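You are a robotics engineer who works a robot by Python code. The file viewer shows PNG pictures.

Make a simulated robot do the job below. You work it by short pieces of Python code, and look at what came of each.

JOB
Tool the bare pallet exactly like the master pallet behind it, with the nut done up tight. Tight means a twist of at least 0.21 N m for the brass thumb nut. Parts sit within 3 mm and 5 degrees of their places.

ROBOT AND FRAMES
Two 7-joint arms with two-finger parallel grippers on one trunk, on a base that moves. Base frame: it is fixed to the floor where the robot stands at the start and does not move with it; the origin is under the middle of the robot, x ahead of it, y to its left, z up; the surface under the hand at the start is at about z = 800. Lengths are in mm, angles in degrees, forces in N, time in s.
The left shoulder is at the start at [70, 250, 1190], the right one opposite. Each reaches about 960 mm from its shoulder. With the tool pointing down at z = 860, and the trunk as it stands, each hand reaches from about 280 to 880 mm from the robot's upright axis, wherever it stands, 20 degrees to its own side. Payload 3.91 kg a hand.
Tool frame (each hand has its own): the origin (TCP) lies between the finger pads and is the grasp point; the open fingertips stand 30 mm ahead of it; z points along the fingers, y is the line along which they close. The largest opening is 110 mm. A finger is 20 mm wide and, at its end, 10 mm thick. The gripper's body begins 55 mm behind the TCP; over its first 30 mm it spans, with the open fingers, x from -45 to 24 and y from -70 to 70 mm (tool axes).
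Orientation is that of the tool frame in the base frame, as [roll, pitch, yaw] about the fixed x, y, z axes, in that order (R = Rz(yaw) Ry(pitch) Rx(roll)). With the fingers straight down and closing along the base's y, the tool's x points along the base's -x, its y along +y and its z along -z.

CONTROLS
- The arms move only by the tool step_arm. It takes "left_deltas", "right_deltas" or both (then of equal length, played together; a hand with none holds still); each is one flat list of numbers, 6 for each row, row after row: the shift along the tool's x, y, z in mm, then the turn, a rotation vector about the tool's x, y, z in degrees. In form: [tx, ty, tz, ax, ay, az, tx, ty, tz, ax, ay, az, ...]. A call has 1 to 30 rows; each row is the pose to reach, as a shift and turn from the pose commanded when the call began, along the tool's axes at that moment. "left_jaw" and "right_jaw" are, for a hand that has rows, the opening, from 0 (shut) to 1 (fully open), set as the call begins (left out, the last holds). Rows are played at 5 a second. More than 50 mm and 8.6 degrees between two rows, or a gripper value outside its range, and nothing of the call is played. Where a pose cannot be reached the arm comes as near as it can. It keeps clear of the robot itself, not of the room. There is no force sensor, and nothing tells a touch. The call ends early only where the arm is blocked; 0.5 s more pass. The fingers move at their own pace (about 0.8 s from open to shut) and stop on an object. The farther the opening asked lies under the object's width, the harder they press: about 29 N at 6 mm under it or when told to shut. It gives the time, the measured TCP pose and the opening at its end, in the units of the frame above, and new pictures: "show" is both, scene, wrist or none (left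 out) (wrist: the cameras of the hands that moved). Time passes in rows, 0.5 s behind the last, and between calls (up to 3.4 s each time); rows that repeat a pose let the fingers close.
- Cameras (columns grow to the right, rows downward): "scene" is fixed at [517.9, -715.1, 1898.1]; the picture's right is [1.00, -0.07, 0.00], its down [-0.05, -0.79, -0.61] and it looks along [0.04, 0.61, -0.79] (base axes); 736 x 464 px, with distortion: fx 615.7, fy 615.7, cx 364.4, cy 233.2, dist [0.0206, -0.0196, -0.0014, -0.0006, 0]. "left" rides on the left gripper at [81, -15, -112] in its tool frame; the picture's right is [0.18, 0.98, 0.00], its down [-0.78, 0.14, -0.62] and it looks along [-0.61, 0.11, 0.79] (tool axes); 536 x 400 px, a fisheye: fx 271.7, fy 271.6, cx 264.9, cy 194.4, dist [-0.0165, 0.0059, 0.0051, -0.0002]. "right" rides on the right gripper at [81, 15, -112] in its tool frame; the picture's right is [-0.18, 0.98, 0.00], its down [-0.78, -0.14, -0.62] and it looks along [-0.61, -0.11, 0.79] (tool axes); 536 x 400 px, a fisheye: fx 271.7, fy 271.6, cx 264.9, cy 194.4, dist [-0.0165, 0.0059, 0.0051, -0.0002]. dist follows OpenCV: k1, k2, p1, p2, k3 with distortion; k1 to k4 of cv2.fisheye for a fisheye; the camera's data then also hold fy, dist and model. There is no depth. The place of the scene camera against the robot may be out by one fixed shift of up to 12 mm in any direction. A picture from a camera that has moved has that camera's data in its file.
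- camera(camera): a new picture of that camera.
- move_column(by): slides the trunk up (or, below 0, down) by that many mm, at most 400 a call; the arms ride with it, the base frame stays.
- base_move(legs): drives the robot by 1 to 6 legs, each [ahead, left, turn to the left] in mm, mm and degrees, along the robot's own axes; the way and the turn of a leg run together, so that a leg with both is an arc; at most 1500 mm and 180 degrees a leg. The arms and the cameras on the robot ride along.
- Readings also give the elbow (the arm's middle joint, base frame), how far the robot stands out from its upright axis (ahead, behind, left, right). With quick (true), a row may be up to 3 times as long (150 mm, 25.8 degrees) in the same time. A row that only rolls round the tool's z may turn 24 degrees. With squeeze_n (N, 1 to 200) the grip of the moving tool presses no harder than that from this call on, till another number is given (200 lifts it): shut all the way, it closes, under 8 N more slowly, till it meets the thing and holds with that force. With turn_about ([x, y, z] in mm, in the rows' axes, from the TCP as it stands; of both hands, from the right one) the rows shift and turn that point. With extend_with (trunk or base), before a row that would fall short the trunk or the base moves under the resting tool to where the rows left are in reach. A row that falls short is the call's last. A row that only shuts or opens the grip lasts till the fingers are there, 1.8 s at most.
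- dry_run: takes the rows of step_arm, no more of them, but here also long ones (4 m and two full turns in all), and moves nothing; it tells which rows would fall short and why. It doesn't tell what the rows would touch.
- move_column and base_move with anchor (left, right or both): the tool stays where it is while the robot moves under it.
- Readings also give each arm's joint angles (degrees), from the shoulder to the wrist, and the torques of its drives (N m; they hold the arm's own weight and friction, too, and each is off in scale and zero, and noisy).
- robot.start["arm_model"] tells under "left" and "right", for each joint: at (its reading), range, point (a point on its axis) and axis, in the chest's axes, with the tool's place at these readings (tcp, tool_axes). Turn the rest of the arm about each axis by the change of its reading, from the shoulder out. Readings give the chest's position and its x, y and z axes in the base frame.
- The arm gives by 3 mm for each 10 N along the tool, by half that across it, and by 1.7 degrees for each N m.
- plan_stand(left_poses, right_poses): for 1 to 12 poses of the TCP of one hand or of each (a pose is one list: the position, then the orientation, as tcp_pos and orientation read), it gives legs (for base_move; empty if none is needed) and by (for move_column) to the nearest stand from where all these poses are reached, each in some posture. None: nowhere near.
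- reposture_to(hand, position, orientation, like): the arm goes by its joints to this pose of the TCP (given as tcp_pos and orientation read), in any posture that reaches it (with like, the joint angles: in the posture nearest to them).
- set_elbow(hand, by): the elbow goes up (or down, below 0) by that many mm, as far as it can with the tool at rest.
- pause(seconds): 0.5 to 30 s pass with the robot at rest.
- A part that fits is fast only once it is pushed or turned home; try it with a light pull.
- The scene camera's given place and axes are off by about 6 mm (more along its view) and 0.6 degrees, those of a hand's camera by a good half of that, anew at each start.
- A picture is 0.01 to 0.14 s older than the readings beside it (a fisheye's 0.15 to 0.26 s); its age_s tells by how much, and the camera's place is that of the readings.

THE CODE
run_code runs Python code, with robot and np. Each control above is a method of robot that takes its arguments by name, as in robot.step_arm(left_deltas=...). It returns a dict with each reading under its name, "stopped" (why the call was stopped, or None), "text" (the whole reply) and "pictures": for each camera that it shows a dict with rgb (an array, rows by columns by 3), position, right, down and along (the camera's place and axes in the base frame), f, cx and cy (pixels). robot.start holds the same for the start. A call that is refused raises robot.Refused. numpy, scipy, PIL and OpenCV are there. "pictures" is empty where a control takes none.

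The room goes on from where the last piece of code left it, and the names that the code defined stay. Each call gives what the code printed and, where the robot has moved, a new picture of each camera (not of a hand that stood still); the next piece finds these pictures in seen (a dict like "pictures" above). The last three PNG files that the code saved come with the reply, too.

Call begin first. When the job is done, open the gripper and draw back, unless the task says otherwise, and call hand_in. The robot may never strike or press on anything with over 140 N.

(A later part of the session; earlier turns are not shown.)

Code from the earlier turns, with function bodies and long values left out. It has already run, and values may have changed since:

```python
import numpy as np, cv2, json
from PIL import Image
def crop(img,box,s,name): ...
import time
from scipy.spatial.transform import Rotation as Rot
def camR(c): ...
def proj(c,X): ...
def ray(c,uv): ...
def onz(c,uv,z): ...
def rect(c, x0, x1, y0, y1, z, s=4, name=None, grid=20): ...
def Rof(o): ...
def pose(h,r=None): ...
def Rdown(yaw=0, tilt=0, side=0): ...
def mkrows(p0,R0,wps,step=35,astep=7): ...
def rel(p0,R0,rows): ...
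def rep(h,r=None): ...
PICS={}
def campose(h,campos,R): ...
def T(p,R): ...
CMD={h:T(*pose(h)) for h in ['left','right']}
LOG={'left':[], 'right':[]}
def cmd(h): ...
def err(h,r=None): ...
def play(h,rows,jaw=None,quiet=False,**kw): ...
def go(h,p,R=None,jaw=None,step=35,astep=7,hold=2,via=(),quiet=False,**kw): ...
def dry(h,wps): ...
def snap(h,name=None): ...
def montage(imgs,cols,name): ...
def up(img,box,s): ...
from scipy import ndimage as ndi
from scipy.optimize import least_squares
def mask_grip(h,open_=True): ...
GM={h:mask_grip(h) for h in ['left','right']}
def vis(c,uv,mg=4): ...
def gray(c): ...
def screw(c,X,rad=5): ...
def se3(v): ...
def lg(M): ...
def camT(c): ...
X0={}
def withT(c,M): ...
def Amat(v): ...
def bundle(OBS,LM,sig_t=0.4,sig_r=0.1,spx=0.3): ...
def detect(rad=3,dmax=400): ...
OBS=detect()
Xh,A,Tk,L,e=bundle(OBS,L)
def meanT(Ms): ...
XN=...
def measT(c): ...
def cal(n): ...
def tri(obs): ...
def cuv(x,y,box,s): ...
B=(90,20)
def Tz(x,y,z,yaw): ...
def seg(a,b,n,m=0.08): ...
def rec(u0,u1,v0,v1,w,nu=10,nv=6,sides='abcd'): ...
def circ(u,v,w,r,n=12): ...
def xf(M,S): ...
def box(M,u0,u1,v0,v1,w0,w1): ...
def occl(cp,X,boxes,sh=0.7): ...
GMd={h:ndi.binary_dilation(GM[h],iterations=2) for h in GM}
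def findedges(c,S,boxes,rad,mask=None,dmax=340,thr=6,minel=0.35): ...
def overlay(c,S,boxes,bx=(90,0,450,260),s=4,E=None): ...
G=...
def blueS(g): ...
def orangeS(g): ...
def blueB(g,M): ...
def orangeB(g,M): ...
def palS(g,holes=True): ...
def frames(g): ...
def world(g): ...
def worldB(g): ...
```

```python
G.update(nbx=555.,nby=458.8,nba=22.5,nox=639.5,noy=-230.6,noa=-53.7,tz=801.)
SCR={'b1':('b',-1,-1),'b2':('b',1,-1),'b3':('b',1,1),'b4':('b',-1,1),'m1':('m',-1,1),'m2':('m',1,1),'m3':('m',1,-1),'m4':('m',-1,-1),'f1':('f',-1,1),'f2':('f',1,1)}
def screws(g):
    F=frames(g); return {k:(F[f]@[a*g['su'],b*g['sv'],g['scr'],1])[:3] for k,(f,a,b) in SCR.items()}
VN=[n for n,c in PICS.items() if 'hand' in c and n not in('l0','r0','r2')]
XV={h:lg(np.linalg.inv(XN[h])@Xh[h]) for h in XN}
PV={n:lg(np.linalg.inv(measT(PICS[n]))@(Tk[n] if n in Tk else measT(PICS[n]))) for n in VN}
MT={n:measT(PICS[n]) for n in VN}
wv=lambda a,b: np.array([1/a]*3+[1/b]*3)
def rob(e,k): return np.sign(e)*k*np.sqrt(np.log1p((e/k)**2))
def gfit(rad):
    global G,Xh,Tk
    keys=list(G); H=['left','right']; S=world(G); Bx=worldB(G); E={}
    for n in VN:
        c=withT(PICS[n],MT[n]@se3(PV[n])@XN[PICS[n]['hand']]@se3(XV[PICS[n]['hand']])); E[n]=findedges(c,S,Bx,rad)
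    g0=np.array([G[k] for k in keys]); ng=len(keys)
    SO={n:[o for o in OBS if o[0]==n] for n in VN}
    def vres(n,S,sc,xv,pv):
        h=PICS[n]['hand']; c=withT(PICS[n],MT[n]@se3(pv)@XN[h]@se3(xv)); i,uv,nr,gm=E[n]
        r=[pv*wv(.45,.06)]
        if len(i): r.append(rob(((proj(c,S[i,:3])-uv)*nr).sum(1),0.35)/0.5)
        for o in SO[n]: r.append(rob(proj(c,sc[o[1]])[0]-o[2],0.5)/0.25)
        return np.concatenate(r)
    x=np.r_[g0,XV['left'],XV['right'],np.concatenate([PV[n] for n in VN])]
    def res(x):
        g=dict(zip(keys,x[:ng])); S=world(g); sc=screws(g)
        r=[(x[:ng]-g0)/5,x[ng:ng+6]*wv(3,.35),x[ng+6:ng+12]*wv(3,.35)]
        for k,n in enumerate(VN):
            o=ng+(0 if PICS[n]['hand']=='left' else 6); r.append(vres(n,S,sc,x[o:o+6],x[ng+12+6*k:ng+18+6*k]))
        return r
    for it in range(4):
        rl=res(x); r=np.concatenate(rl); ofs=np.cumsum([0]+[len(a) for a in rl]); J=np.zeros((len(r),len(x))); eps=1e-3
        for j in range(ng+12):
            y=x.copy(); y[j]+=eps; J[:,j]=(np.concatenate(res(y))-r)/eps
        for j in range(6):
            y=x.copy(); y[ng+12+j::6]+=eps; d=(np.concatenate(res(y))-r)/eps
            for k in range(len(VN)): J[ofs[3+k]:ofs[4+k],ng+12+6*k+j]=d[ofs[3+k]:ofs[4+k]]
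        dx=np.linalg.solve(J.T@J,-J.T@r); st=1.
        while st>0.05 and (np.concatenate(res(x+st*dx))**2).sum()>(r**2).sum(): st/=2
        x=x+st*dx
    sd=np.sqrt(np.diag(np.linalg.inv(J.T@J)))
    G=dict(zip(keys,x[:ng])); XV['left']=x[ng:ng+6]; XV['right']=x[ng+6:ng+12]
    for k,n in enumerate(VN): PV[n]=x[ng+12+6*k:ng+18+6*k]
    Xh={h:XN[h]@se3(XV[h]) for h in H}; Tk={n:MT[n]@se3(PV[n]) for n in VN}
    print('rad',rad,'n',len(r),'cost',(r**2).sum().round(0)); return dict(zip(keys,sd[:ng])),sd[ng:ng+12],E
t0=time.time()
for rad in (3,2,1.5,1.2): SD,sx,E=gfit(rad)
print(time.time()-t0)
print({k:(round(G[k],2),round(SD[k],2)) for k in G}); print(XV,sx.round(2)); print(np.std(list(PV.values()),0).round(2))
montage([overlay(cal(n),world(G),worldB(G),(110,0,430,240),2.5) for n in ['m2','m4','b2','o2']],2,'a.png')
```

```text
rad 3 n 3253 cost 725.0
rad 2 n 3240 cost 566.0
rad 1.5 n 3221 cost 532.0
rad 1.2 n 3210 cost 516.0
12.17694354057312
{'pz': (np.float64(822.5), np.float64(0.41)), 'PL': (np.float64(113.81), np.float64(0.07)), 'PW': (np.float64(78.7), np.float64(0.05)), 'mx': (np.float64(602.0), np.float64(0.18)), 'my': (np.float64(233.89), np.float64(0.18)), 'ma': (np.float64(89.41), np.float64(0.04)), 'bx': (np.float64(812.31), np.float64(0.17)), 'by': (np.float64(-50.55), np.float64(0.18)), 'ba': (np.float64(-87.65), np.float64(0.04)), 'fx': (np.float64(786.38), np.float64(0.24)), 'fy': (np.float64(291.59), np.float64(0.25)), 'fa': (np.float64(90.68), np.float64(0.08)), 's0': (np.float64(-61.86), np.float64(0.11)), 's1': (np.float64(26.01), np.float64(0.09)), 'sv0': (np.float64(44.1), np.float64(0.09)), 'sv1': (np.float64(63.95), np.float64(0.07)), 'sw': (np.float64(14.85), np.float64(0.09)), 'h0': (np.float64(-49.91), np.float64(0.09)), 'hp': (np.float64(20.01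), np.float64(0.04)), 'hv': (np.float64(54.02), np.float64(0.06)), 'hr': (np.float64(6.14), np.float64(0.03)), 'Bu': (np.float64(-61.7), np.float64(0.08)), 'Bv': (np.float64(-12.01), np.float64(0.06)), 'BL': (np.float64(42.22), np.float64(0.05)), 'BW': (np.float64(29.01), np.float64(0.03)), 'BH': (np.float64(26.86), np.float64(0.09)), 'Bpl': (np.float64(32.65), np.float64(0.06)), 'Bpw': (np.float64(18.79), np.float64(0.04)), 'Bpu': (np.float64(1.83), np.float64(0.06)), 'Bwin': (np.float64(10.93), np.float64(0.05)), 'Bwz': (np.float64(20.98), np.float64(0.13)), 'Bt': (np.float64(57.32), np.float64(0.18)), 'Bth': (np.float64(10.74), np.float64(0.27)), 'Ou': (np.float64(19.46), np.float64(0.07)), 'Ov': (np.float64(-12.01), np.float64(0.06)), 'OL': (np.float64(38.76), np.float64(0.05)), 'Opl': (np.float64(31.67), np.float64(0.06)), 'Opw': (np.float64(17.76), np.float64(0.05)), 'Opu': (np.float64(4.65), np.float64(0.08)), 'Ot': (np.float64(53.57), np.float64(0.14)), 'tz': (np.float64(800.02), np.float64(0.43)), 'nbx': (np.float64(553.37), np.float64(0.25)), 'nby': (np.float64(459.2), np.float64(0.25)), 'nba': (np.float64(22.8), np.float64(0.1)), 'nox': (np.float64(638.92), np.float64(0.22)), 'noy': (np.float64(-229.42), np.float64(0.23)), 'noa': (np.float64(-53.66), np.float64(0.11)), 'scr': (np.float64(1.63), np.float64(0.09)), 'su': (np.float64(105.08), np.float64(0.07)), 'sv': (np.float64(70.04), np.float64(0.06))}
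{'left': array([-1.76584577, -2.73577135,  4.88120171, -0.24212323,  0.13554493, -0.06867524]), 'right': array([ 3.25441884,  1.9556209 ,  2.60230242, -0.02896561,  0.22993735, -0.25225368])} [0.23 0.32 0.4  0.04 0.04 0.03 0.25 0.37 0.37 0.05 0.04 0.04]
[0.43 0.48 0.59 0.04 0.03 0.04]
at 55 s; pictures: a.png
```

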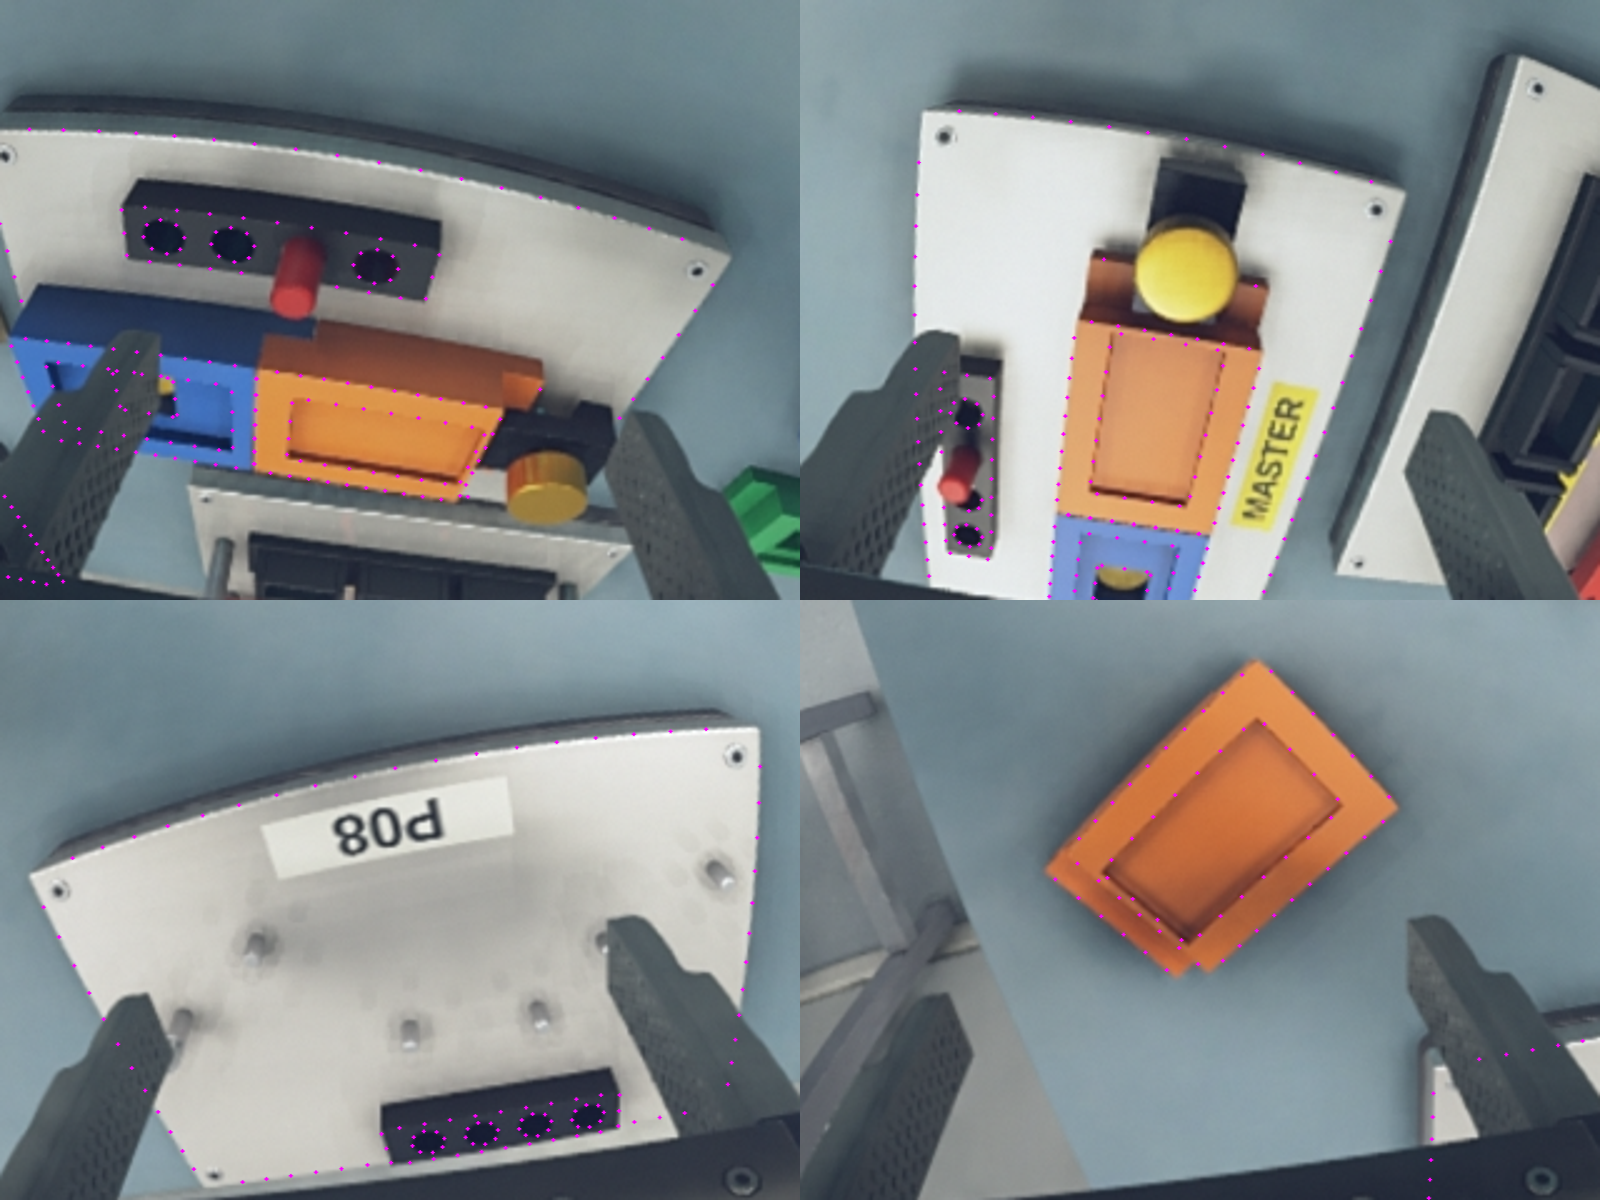

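```python
F=frames(G)
def patch(c,M,u,v,w,half=10,s=8,cross=True,r=None):
    n=int(2*half*s); a=(np.arange(n)+.5)/s-half
    U,V=np.meshgrid(u+a,v-a)  # right=+u, up=+v
    X=np.c_[U.ravel(),V.ravel(),np.full(U.size,w),np.ones(U.size)]@M.T
    uv=proj(c,X[:,:3]).astype(np.float32)
    o=cv2.remap(c['rgb'],uv[:,0].reshape(n,n),uv[:,1].reshape(n,n),cv2.INTER_CUBIC).copy()
    if cross:
        h=n//2; cv2.line(o,(h-3,h),(h+3,h),(255,0,0),1); cv2.line(o,(h,h-3),(h,h+3),(255,0,0),1)
    if r: cv2.circle(o,(n*4-4,n*4-4),int(r*s*8),(255,0,255),1,cv2.LINE_AA,3)
    return o
Mbi=np.linalg.inv(F['b'])
pins={'disc':(-60,-12,8),'B1':(-95,-33,12),'B2':(-35,11,12),'O1':(8,10,12),'O2':(49,-34,12),'stud':(82,-12,30),'heel':(101,-12,8)}
vs=['b1','b2','b3','b4','b5','b6','lb1','lb2','lb3']
tiles=[]
for k,(u,v,w) in pins.items():
    for n in vs:
        t=patch(cal(n),F['b'],u,v,w,10,8); cv2.putText(t,k+' '+n,(1,10),0,0.4,(255,0,0),1); tiles.append(t)
montage(tiles,len(vs),'a.png')
```

```text
at 55 s; pictures: a.png
```

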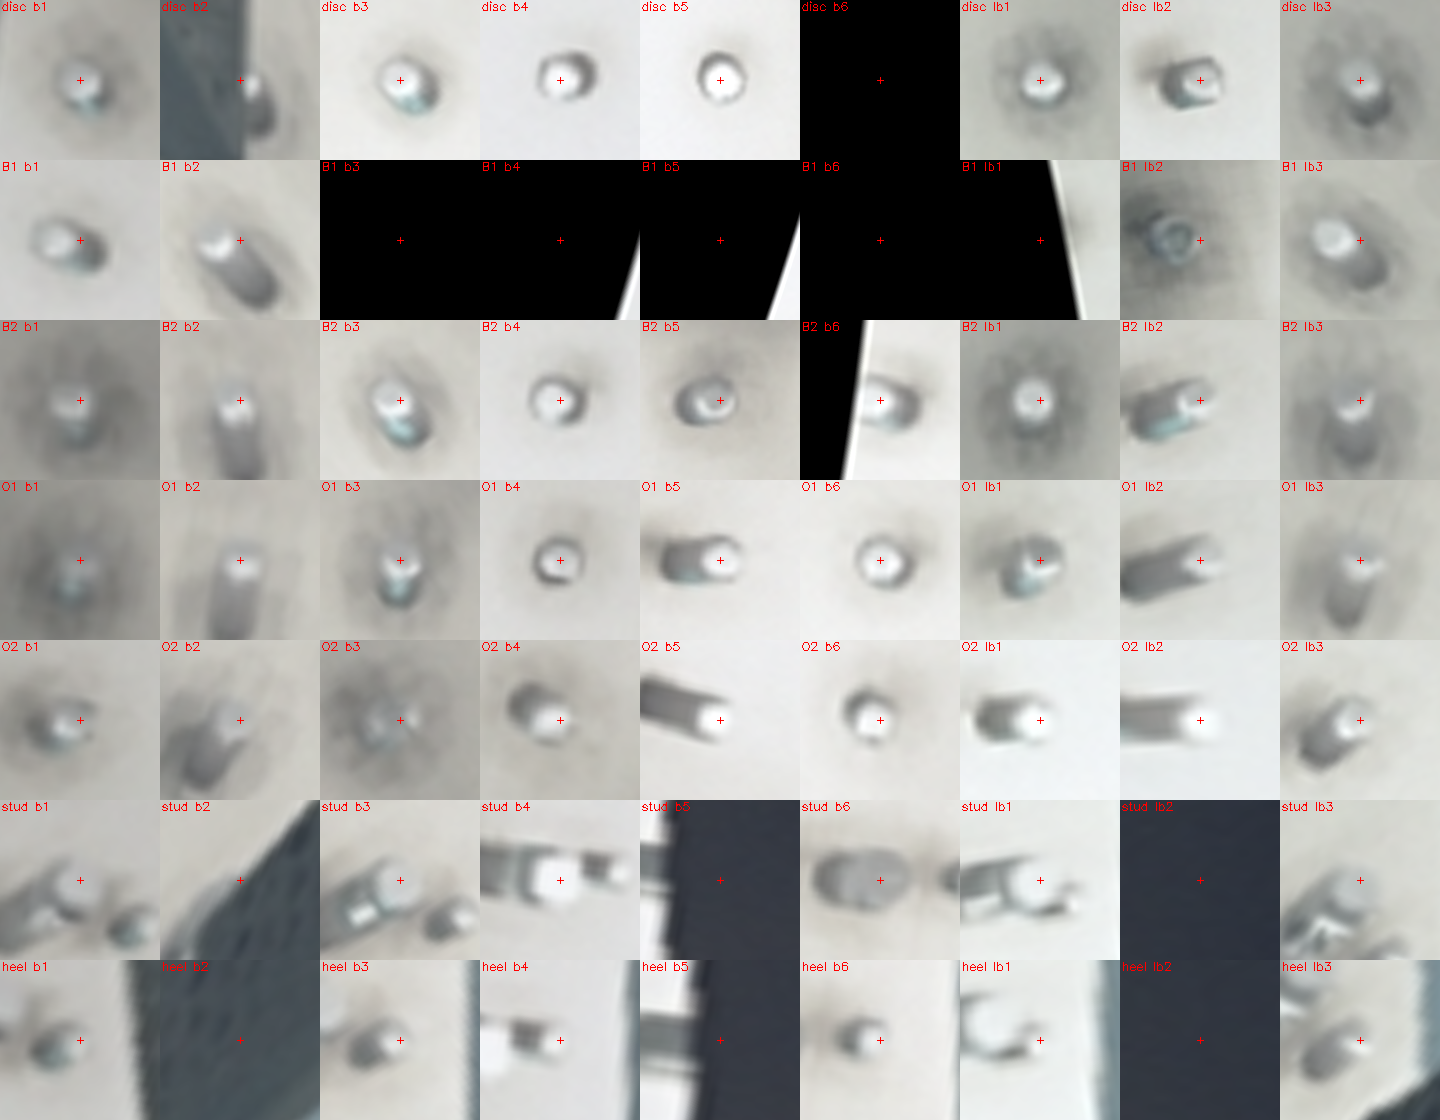

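```python
def ofit(model,p0,cams,boxes=(),rads=(3,2,1.5,1.2),prior=None,masks=None,verbose=True,dmax=340,thr=6,minel=0.3):
    p=np.array(p0,float); pr=np.full(len(p),10.) if prior is None else np.array(prior,float)
    for rad in rads:
        S=model(p); bx=boxes(p) if callable(boxes) else boxes
        E=[findedges(c,S,bx,rad,None if masks is None else masks[i],dmax,thr,minel) for i,c in enumerate(cams)]
        def res(q):
            S=model(q); r=[(q-p0)/pr]
            for c,(i,uv,nr,gm) in zip(cams,E):
                if len(i): r.append(rob(((proj(c,S[i,:3])-uv)*nr).sum(1),0.35 if rad<2.5 else 1.0)/0.35)
            return np.concatenate(r)
        s=least_squares(res,p); p=s.x
    sd=np.sqrt(np.diag(np.linalg.inv(s.jac.T@s.jac)))
    if verbose: print(p.round(2),'sd',sd.round(2),'n',[len(e[0]) for e in E],'rms',(0.35*np.sqrt((s.fun[len(p):]**2).mean())).round(2))
    return p,E
B=(110,0)
print('yellow',tri([('c1',cuv(668,801-600,B,2.5)),('c4',cuv(1160,239,B,4.5))]))
print('white',tri([('c1',cuv(548,785-600,B,2.5)),('c4',cuv(922,219,B,4.5))]))
print('peg',tri([('c1',cuv(402,817-600,B,2.5)),('c4',cuv(639,388,B,4.5))]))
print('nut',tri([('c1',cuv(228,921-600,B,2.5)),('c4',cuv(315,459,B,4.5))]))
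print('clamp hole',tri([('c2',cuv(1253-800,878-600,B,2.5)),('c3',cuv(879,427,B,4.5)),('c4',cuv(1217,546,B,4.5))]))
print('clamp c1',tri([('c2',cuv(1185-800,934-600,B,2.5)),('c3',cuv(745,497,B,4.5))]))
print('clamp c2',tri([('c2',cuv(1335-800,905-600,B,2.5)),('c3',cuv(1014,451,B,4.5))]))
print('card',tri([('c1',cuv(326,750-600,B,2.5)),('c4',cuv(450,153,B,4.5))]))
print('holder',tri([('c1',cuv(377,854-600,B,2.5)),('c4',cuv(579,345,B,4.5))]))
```

```text
yellow (array([537.03120676,  37.04169682, 816.40022914]), [0.31, 0.31])
white (array([529.10743442,  -1.73228471, 816.0569676 ]), [0.03, 0.03])
peg (array([530.94922342, -46.70644186, 840.62096158]), [0.01, 0.01])
nut (array([ 554.84907173, -106.93510831,  820.33729683]), [0.3, 0.3])
clamp hole (array([624.25358323,  63.99526267, 825.22801657]), [0.44, 0.27, 0.28])
clamp c1 (array([638.71677832,  41.11964441, 825.23639067]), [0.28, 0.28])
clamp c2 (array([636.25966755,  87.05952846, 824.65461038]), [0.02, 0.02])
card (array([508.15935013, -67.55345519, 806.25992521]), [0.34, 0.34])
holder (array([543.00024466, -56.80794319, 818.83195611]), [0.21, 0.21])
at 55 s; pictures: none, as the robot has not moved
```

```python
cm=lambda p: circ(p[0],p[1],p[2],p[3],28)
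def far(c,S,ctr):
    d=ctr[:2]-c['position'][:2]; return ((S[:,:2]-ctr[:2])@d)>0
R_={}
for k,p0,vs in [('yellow',[537,37,816.4,11.5],['c1','c4','c2','m1','m3']),('white',[529.1,-1.7,816,12],['c1','c4','c2','m3']),('peg',[531,-46.7,840.6,5.3],['c1','c4','c2']),('nut',[554.8,-107,820.3,13.5],['c1','c4','c2']),
   ('mpeg',[548.2,224.4,856.5,5.3],['m1','m2','m3','m4','m5']),('mnut',[614.7,315.5,862,13.5],['m1','m2','m3','m4','l1']),('mdisc',[613.4,173.8,834,11],['m3','m5'])]:
    print(k,end=' '); R_[k],E=ofit(cm,p0,[cal(n) for n in vs],rads=(2,1.5,1.2))
def clampS(p): # hole centre x,y,ztop,yaw(u to heel), toe len, heel len, half width, r
    return xf(Tz(*p[:4]),np.vstack([rec(-p[4],p[5],-p[6],p[6],0,9,5),circ(0,0,0,p[7],10)]))
print('clamp',end=' '); R_['clamp'],E=ofit(clampS,[624.3,64,825,-87,22,24,12.5,4.5],[cal(n) for n in ['c2','c3','c4','m1','m3','lb0','lb4']],rads=(2,1.5,1.2))
S=np.vstack([cm(R_[k]) for k in ['yellow','white','peg','nut','mpeg','mnut','mdisc']]+[clampS(R_['clamp'])])
montage([overlay(cal(n),S,[],(110,0,430,200),2.5) for n in ['c1','c4','c3','c2','m2','m5']],2,'a.png')
Mmi=np.linalg.inv(F['m'])
for k in ['mpeg','mnut','mdisc']: print(k,(Mmi@np.r_[R_[k][:3],1]).round(1))
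```

```text
yellow [537.12  37.18 817.3   11.68] sd [0.05 0.05 0.08 0.04] n [28, 28, 13, 28, 28] rms 0.16
white [528.79  -1.75 817.2   11.77] sd [0.06 0.05 0.09 0.04] n [28, 28, 15, 28] rms 0.19
peg [530.48 -46.57 841.4    5.46] sd [0.07 0.06 0.1  0.05] n [28, 25, 22] rms 0.3
nut [ 554.84 -107.3   820.86   13.54] sd [0.09 0.09 0.13 0.05] n [28, 28, 28] rms 0.23
mpeg [547.91 224.58 856.7    5.86] sd [0.05 0.05 0.09 0.03] n [24, 25, 28, 12, 23] rms 0.23
mnut [614.81 316.87 863.14  13.74] sd [0.06 0.05 0.09 0.04] n [27, 28, 26, 28, 28] rms 0.26
mdisc [613.33 173.74 834.17  11.11] sd [0.08 0.12 0.83 0.08] n [27, 25] rms 0.22
clamp [624.81  64.19 825.01 -86.69  21.93  23.97  13.02   4.15] sd [0.04 0.07 0.06 0.17 0.11 0.1  0.04 0.05] n [30, 38, 28, 38, 35, 35, 34] rms 0.2
mpeg [-9.9 54.  34.2  1. ]
mnut [ 83.1 -12.   40.6   1. ]
mdisc [-60.  -11.9  11.7   1. ]
at 55 s; pictures: a.png
```

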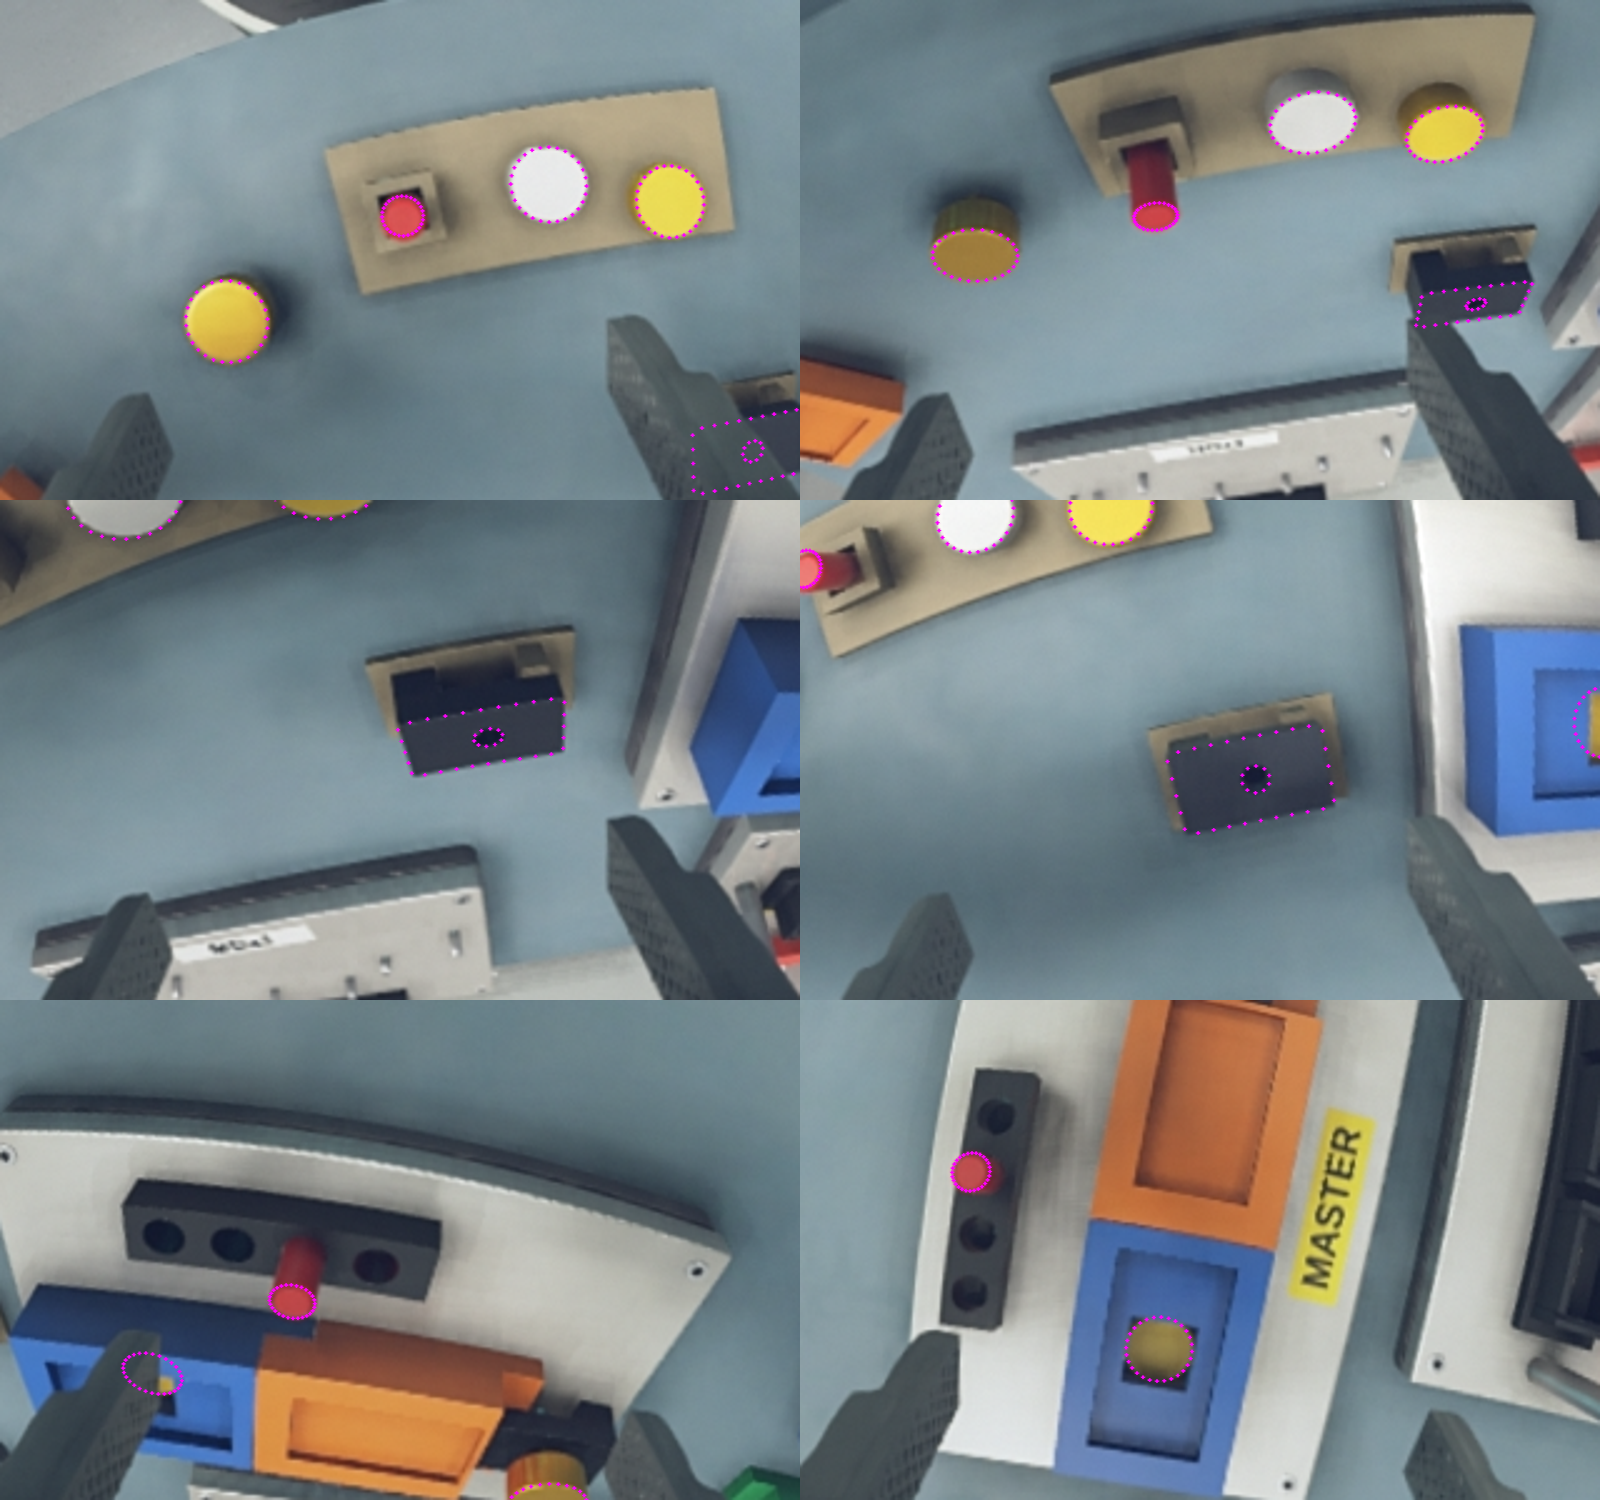

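```python
for h in ['left','right']:
    CMD[h]=A[h]@CMD[h]; LOG[h].clear()
go('left',[553,459,960],Rdown(22.8),via=[([720,-20,990],Rdown(10)),([600,150,1000],Rdown(10))])
def look(h,name=None):
    c=snap(h,name); d=cal(c); M=d['T']; C=CMD[h]
    print('  meas',M[:3,3].round(2),'d',(M[:3,3]-C[:3,3]).round(2),np.degrees(Rot.from_matrix(M[:3,:3]@C[:3,:3].T).as_rotvec()).round(2),'open',c['open'])
    return d
dry('right',[([537,37,900],Rdown(-88)),([537,37,838],Rdown(-88))])
go('right',[537.1,37.2,875],Rdown(-88),jaw=42/110,via=[([560,-60,960],Rdown(-70)),([537.1,37.2,910],Rdown(-88))])
c=look('right','d1')
p,E=ofit(lambda p:circ(p[0],p[1],817.3,p[2],28),[537.1,37.2,11.7],[c],rads=(3,2,1.2),masks=[np.zeros((400,536),bool)])
Image.fromarray(overlay(c,circ(p[0],p[1],817.3,p[2],28),[],(140,0,400,240),4)).save('a.png')
```

```text
left t 59.9 cmd [553. 459. 960.] err [-0.8  2.7 -0.3] [ 0.13 -0.05 -0.1 ] open 109.9 q [60.4, 86.0, -68.6, 120.0, 83.9, -83.9, 56.6] chestz 1208.0
every row is in reach
right t 63.4 cmd [537.1  37.2 875. ] err [-0.3 -1.  -1.2] [-0.   0.1 -0. ] open 42.3 q [72.9, 15.1, -95.3, 111.2, -109.0, 87.1, 5.4] chestz 1207.0
  meas [536.71  35.47 873.34] d [-0.39 -1.73 -1.66] [-0.05  0.11  0.06] open 42.3
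[537.38  36.37  11.31] sd [0.08 0.08 0.06] n [28] rms 0.18
at 63 s; pictures: scene, right, left, a.png
```

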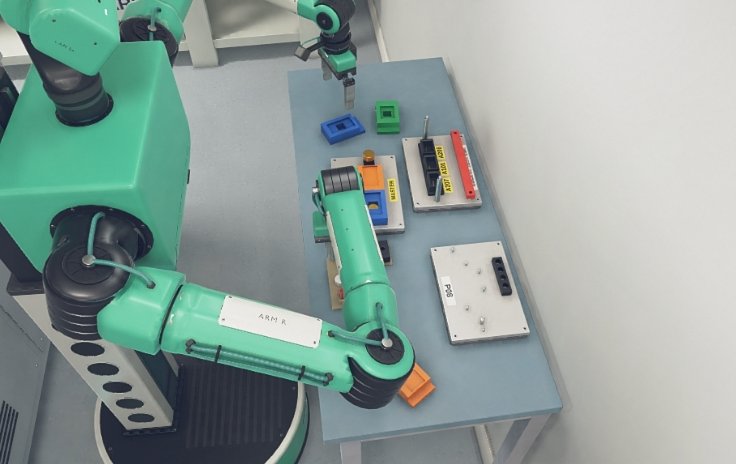

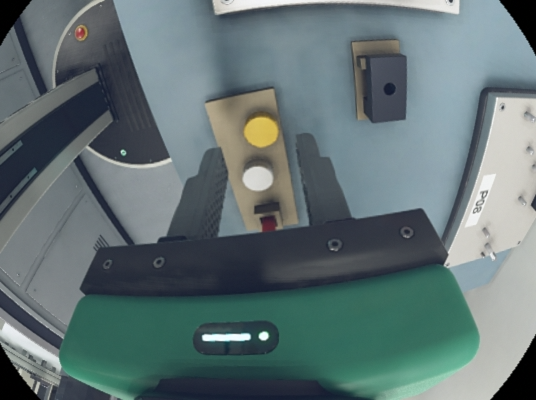

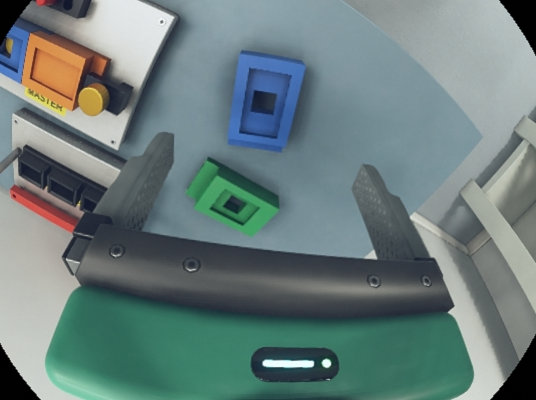

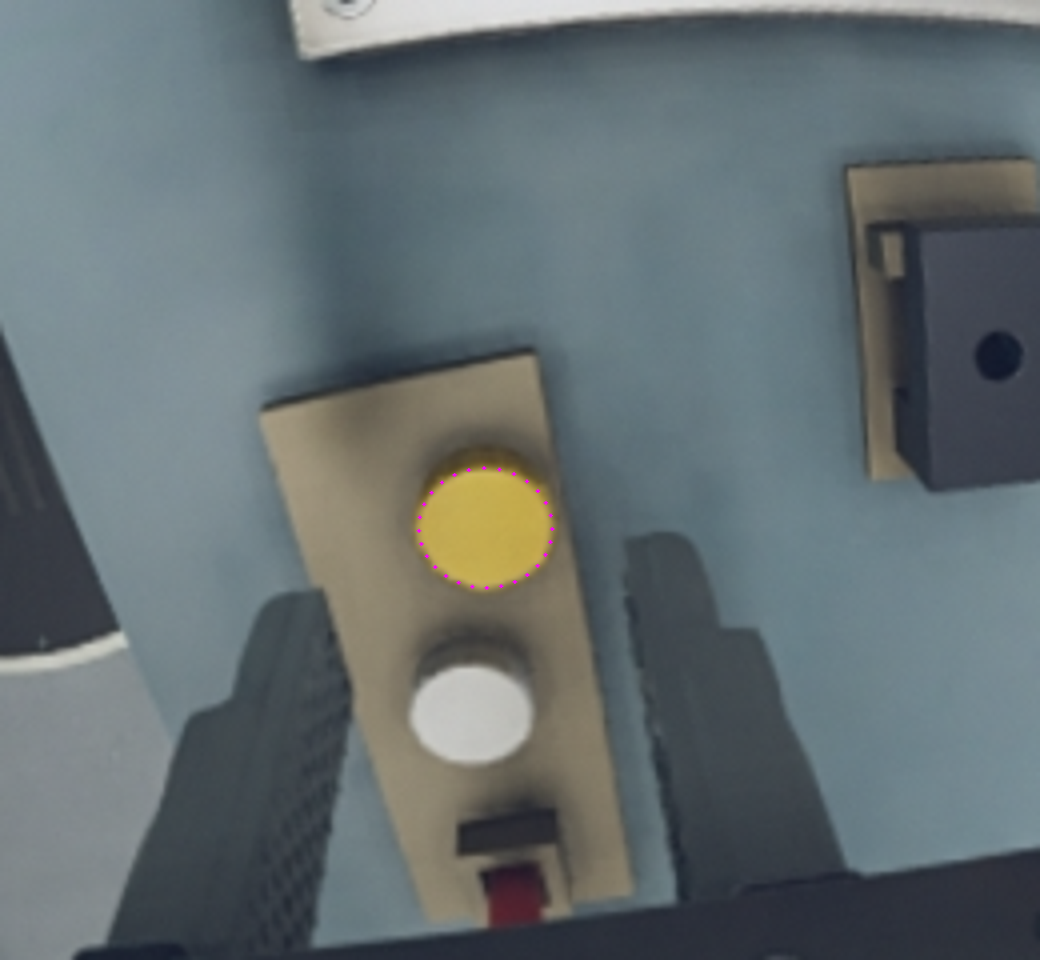

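```python
def tips(c):
    o=c['open']/2; S=np.vstack([seg((-10,s*o,30),(10,s*o,30),6,0) for s in(-1,1)]+[seg((10,s*o,30),(10,s*o,-10),6,0) for s in(-1,1)]+[seg((-10,s*o,30),(-10,s*o,-10),6,0) for s in(-1,1)])
    return xf(c['T'],S)
go('right',[537.4,38,843],step=12)
c=look('right','d2')
p,E=ofit(lambda p:circ(p[0],p[1],817.0,p[2],28),[537.1,37.2,11.7],[c],rads=(3,2,1.2),masks=[np.zeros((400,536),bool)])
Image.fromarray(overlay(c,np.vstack([circ(p[0],p[1],817.0,p[2],28),tips(c)]),[],(180,90,360,250),6)).save('a.png')
Image.fromarray(overlay(cal('n1'),tips(cal('n1')),[],(110,90,430,250),4)).save('b.png')
```

```text
right t 64.5 cmd [537.4  38.  843. ] err [-0.5 -0.7 -1. ] [0.1 0.1 0.1] open 42.3 q [70.5, 14.8, -97.4, 109.0, -112.0, 84.8, 4.5] chestz 1207.0
  meas [537.86  38.2  842.29] d [ 0.46  0.2  -0.71] [0.07 0.05 0.12] open 42.3
[537.42  36.53  11.53] sd [0.07 0.08 0.05] n [28] rms 0.23
at 65 s; pictures: scene, right, a.png, b.png
```

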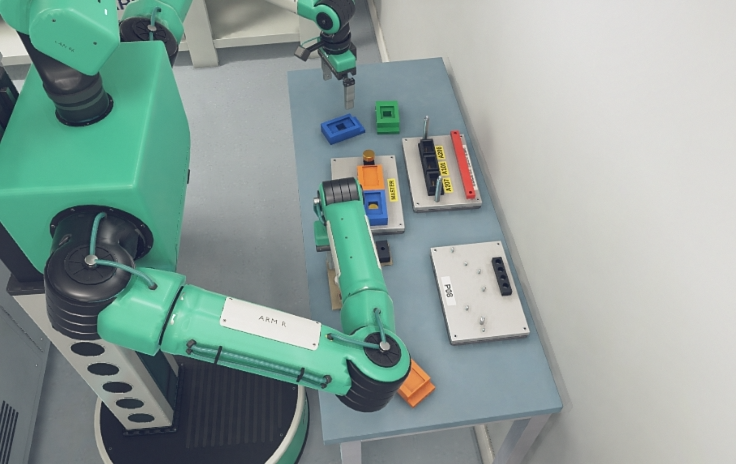

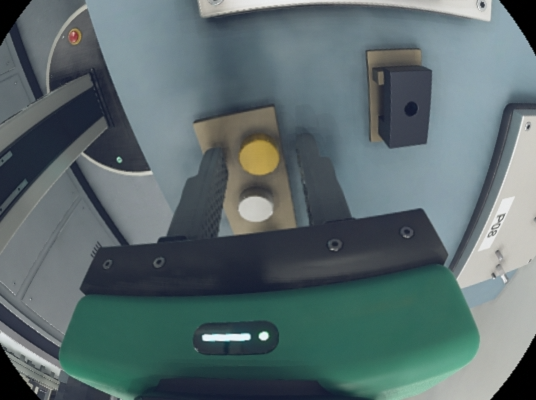

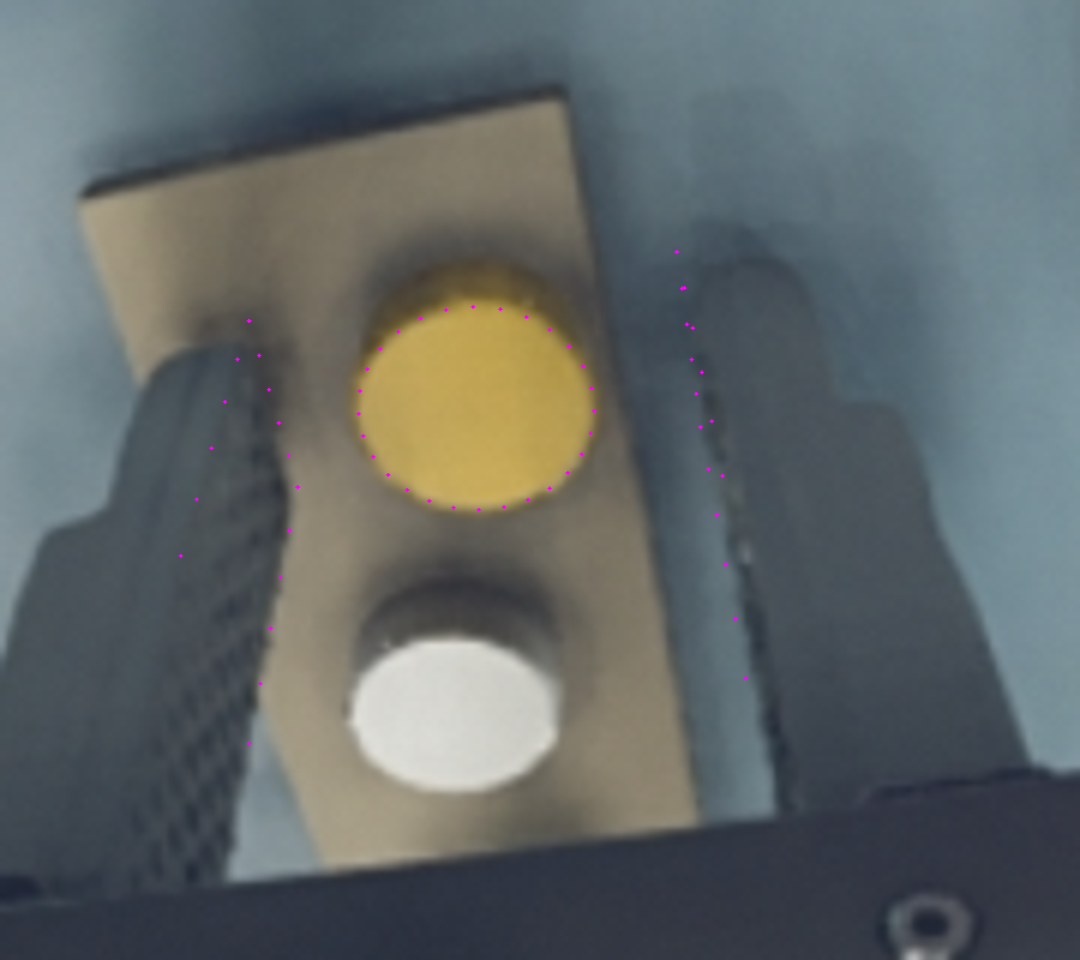

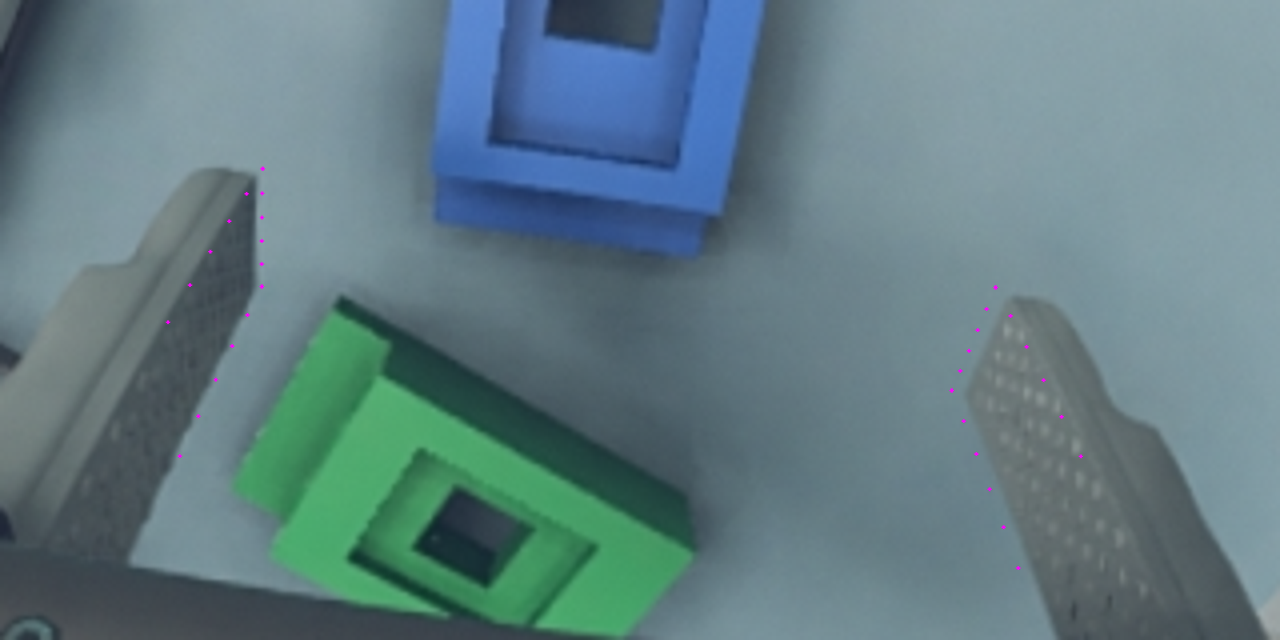

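```python
go('right',[537.1,36.9,838.6],hold=2)
c=look('right','d3')
def grip(h,jaw,n=6,**kw):
    return play(h,[cmd(h)]*n,jaw=jaw,**kw)
grip('right',0,7,squeeze_n=18)
c=look('right','d4')
go('right',cmd('right')[0]+[0,0,40],step=10)
c=look('right','d5')
montage([up(PICS[n]['rgb'],(200,100,330,240),5) for n in ['d4','d5']],2,'a.png')
```

```text
right t 65.2 cmd [537.1  36.9 838.6] err [ 1.  -0.1  0. ] [0.1 0.1 0.1] open 42.3 q [70.2, 14.8, -97.7, 108.8, -112.4, 84.5, 4.4] chestz 1207.0
  meas [538.24  37.7  838.48] d [ 1.14  0.8  -0.12] [0.05 0.09 0.09] open 42.3
right t 67.6 cmd [537.1  36.9 838.6] err [ 0.9 -0.4  0.4] [-0.3   0.09  0.1 ] open 23.3 q [70.3, 14.7, -97.7, 108.8, -112.3, 84.7, 4.5] chestz 1207.0
  meas [537.84  36.32 838.35] d [ 0.74 -0.58 -0.25] [-0.3   0.11  0.05] open 23.3
right t 68.9 cmd [537.1  36.9 878.6] err [-0.2 -0.9 -1. ] [-0.3   0.09  0.1 ] open 23.3 q [73.1, 14.9, -95.0, 111.4, -108.7, 87.6, 5.7] chestz 1207.0
  meas [536.94  36.03 877.98] d [-0.16 -0.87 -0.62] [-0.29  0.08  0.08] open 23.3
at 69 s; pictures: scene, right, a.png
```

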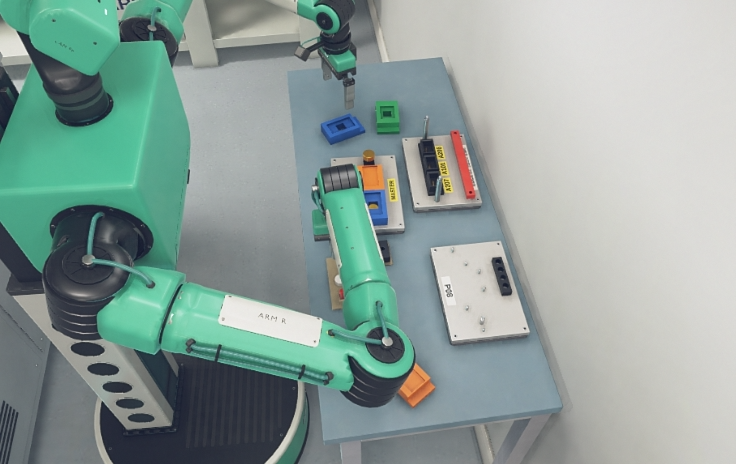

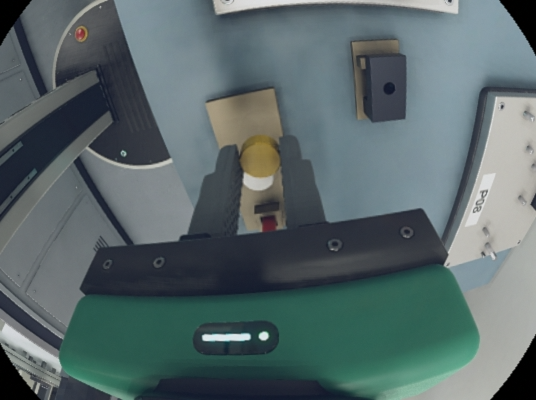

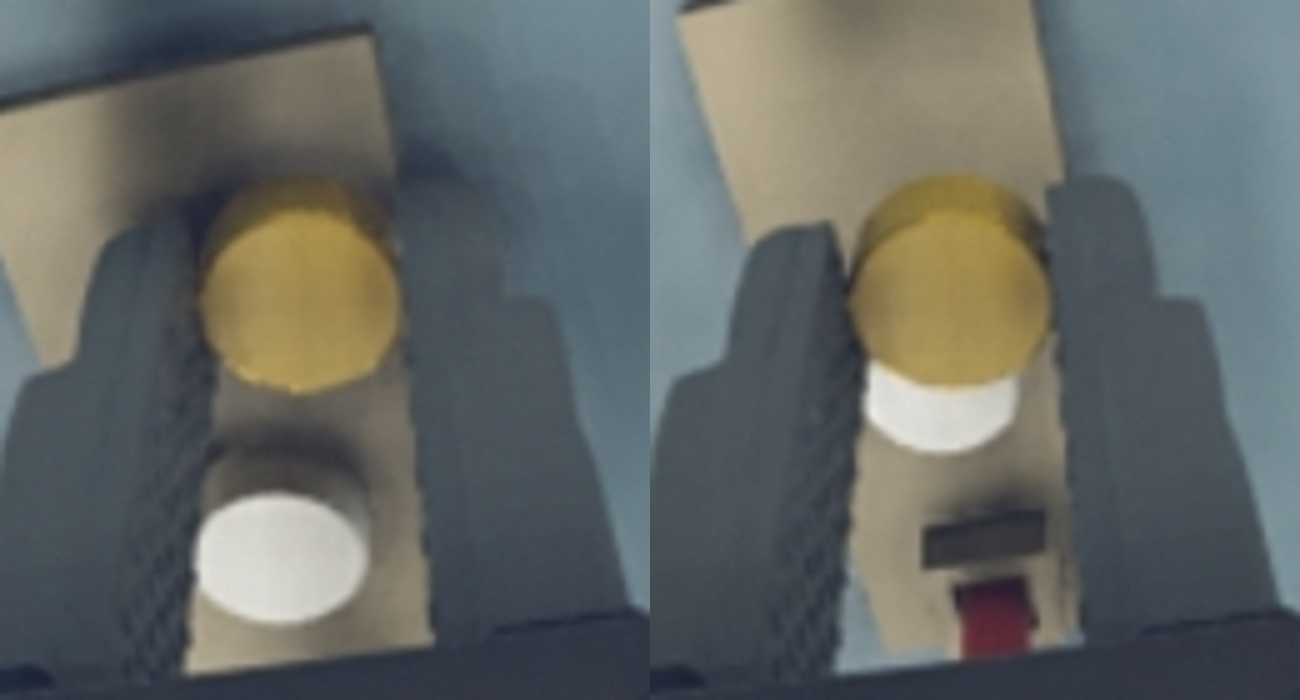

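```python
def bodymask(h):
    m=np.zeros((400,536),np.uint8)
    poly=[(0,400),(60,330),(75,285),(90,238),(425,203),(450,203),(485,340),(536,400)] if h=='right' else [(0,400),(45,330),(60,255),(75,208),(110,212),(442,252),(460,290),(536,400)]
    cv2.fillPoly(m,[np.array(poly)],1); return m>0
BM={h:bodymask(h) for h in ['left','right']}
def fingerB(c):
    o=c['open']/2; M=c['T']
    return [box(M,-13,13,o-2,o+14,0,33),box(M,-13,13,-o-14,-o+2,0,33),box(M,-15,15,o-2,o+22,-60,12),box(M,-15,15,-o-22,-o+2,-60,12)]
F=frames(G); Mb=F['b']
def labelS(): return np.zeros((0,6))
WORLD={'m':xf(F['m'],palS(G)),'b':xf(Mb,palS(G)),'mb':xf(F['mb'],blueS(G)),'mo':xf(F['mo'],orangeS(G)),'nb':xf(F['nb'],blueS(G)),'no':xf(F['no'],orangeS(G)),'clamp':clampS(R_['clamp']),'white':cm(R_['white'])}
WB={'base':blueB(G,F['mb'])+orangeB(G,F['mo'])+[box(F['m'],55,108,-26,3,0,26),box(F['m'],65,99,-28,5,0,41),box(F['m'],-18,-2,47,62,0,35)]+[box(F[k],G['s0'],G['s1'],G['sv0'],G['sv1'],0,G['sw']) for k in 'mb'],'nb':blueB(G,F['nb']),'no':orangeB(G,F['no'])}
def locate(c,held=(),keys=None,verbose=True,rads=(2.5,1.5,1.2),sp=.5):
    h=c['hand']; M0=measT(c); S=np.vstack([WORLD[k] for k in (keys or WORLD)]); pv=np.zeros(6)
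    for rad in rads:
        d=withT(c,M0@se3(pv)@Xh[h]); d['T']=M0@se3(pv)
        bx=sum(WB.values(),[])+fingerB(d)+[box(d['T'],*b) for b in held]
        i,uv,nr,gm=findedges(d,S,bx,rad,BM[h],300)
        so=[]
        for k,X in screws(G).items():
            if np.linalg.norm(X-d['position'])<300 and (d['position'][2]-X[2])/np.linalg.norm(X-d['position'])>.55 and not occl(d['position'],X[None],bx)[0]:
                u=proj(d,X)[0]
                if 6<u[0]<530 and 6<u[1]<394 and not BM[h][int(u[1]),int(u[0])]:
                    o=screw2(d,X,2)
                    if o is not None and o[1]>38: so.append((X,o[0]))
        def res(q):
            e=withT(c,M0@se3(q)@Xh[h]); r=[q*wv(sp,.06)]
            if len(i): r.append(rob(((proj(e,S[i,:3])-uv)*nr).sum(1),.35 if rad<2 else .8)/.45)
            for X,u in so: r.append(rob(proj(e,X)[0]-u,.5)/.25)
            return np.concatenate(r)
        s=least_squares(res,pv); pv=s.x
    d=withT(c,M0@se3(pv)@Xh[h]); d['T']=M0@se3(pv); d['E']=uv
    if verbose:
        M=d['T']; C=c.get('cmd',M)
        print('  vis ',M[:3,3].round(2),'d',(M[:3,3]-C[:3,3]).round(2),np.degrees(Rot.from_matrix(M[:3,:3]@C[:3,:3].T).as_rotvec()).round(2),'n',len(i),len(so),'rms',(.45*np.sqrt((s.fun[6:]**2).mean())).round(2) if len(i) else None,'sd',np.sqrt(np.diag(np.linalg.inv(s.jac.T@s.jac)))[:3].round(2))
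    return d
def screw2(c,X,rad):
    global vis
    v=vis; vis=lambda c,uv,mg=4: True
    try: return screw(c,X,rad)
    finally: vis=v
def toolcam(c):
    d=withT(c,Xh[c['hand']]); d['T']=np.eye(4); return d
def flipcam(c):  # tool frame turned so that z is up: (x,y,z)->(-x,y,-z) i.e. same as world at yaw 0
    M=T([0,0,0],Rdown(0)); d=withT(c,M@Xh[c['hand']]); d['T']=M; return d
HELD=[(-13,13,-13,13,20,33)]
for n in ['d1','d2','d3','d4','d5']:
    d=locate(PICS[n],HELD if n>'d3' else ())
    if n<'d5':
        p,E=ofit(lambda p:circ(p[0],p[1],817.0,p[2],28),[537.1,37.2,11.7],[d],rads=(2,1.2),masks=[BM['right']])
        print('     in tool',(np.linalg.inv(d['T'])@[p[0],p[1],817.0,1]).round(2))
ds=[locate(PICS[n],verbose=False) for n in ['d1','d2','d3']]+[cal('c1'),cal('c4'),cal('c2')]
p,E=ofit(cm,[537.1,37.2,817,11.7],ds,rads=(1.5,1.2),masks=[BM['right']]*3+[None]*3)
```

```text
vis  [536.57  37.32 875.59] d [-0.53  0.12  0.59] [-0.05  0.04  0.13] n 82 1 rms 0.31 sd [0.13 0.11 0.19]
[537.1   37.06  11.48] sd [0.08 0.08 0.06] n [28] rms 0.18
     in tool [-0.23  0.57 58.59  1.  ]
  vis  [537.3   38.91 842.61] d [-0.1   0.91 -0.39] [ 0.04 -0.03  0.13] n 81 1 rms 0.27 sd [0.08 0.08 0.14]
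[536.86  37.05  11.56] sd [0.07 0.08 0.05] n [28] rms 0.23
     in tool [-1.86 -0.52 25.61  1.  ]
  vis  [537.25  38.22 838.09] d [ 0.15  1.32 -0.51] [0.02 0.01 0.13] n 74 0 rms 0.25 sd [0.09 0.09 0.14]
[536.92  37.19  11.55] sd [0.08 0.08 0.05] n [28] rms 0.26
     in tool [-1.03 -0.37 21.09  1.  ]
  vis  [537.18  37.94 838.55] d [ 0.08  1.04 -0.05] [-0.33  0.01  0.11] n 68 0 rms 0.28 sd [0.1  0.11 0.18]
[537.31  36.2   11.48] sd [0.07 0.09 0.06] n [26] rms 0.26
     in tool [-1.62  0.07 21.56  1.  ]
  vis  [536.14  37.69 877.35] d [-0.96  0.79 -1.25] [-0.28  0.07  0.1 ] n 67 1 rms 0.24 sd [0.12 0.13 0.22]
[537.02  37.27 817.26  11.59] sd [0.04 0.04 0.06 0.03] n [28, 28, 28, 28, 28, 13] rms 0.24
at 69 s; pictures: none, as the robot has not moved
```

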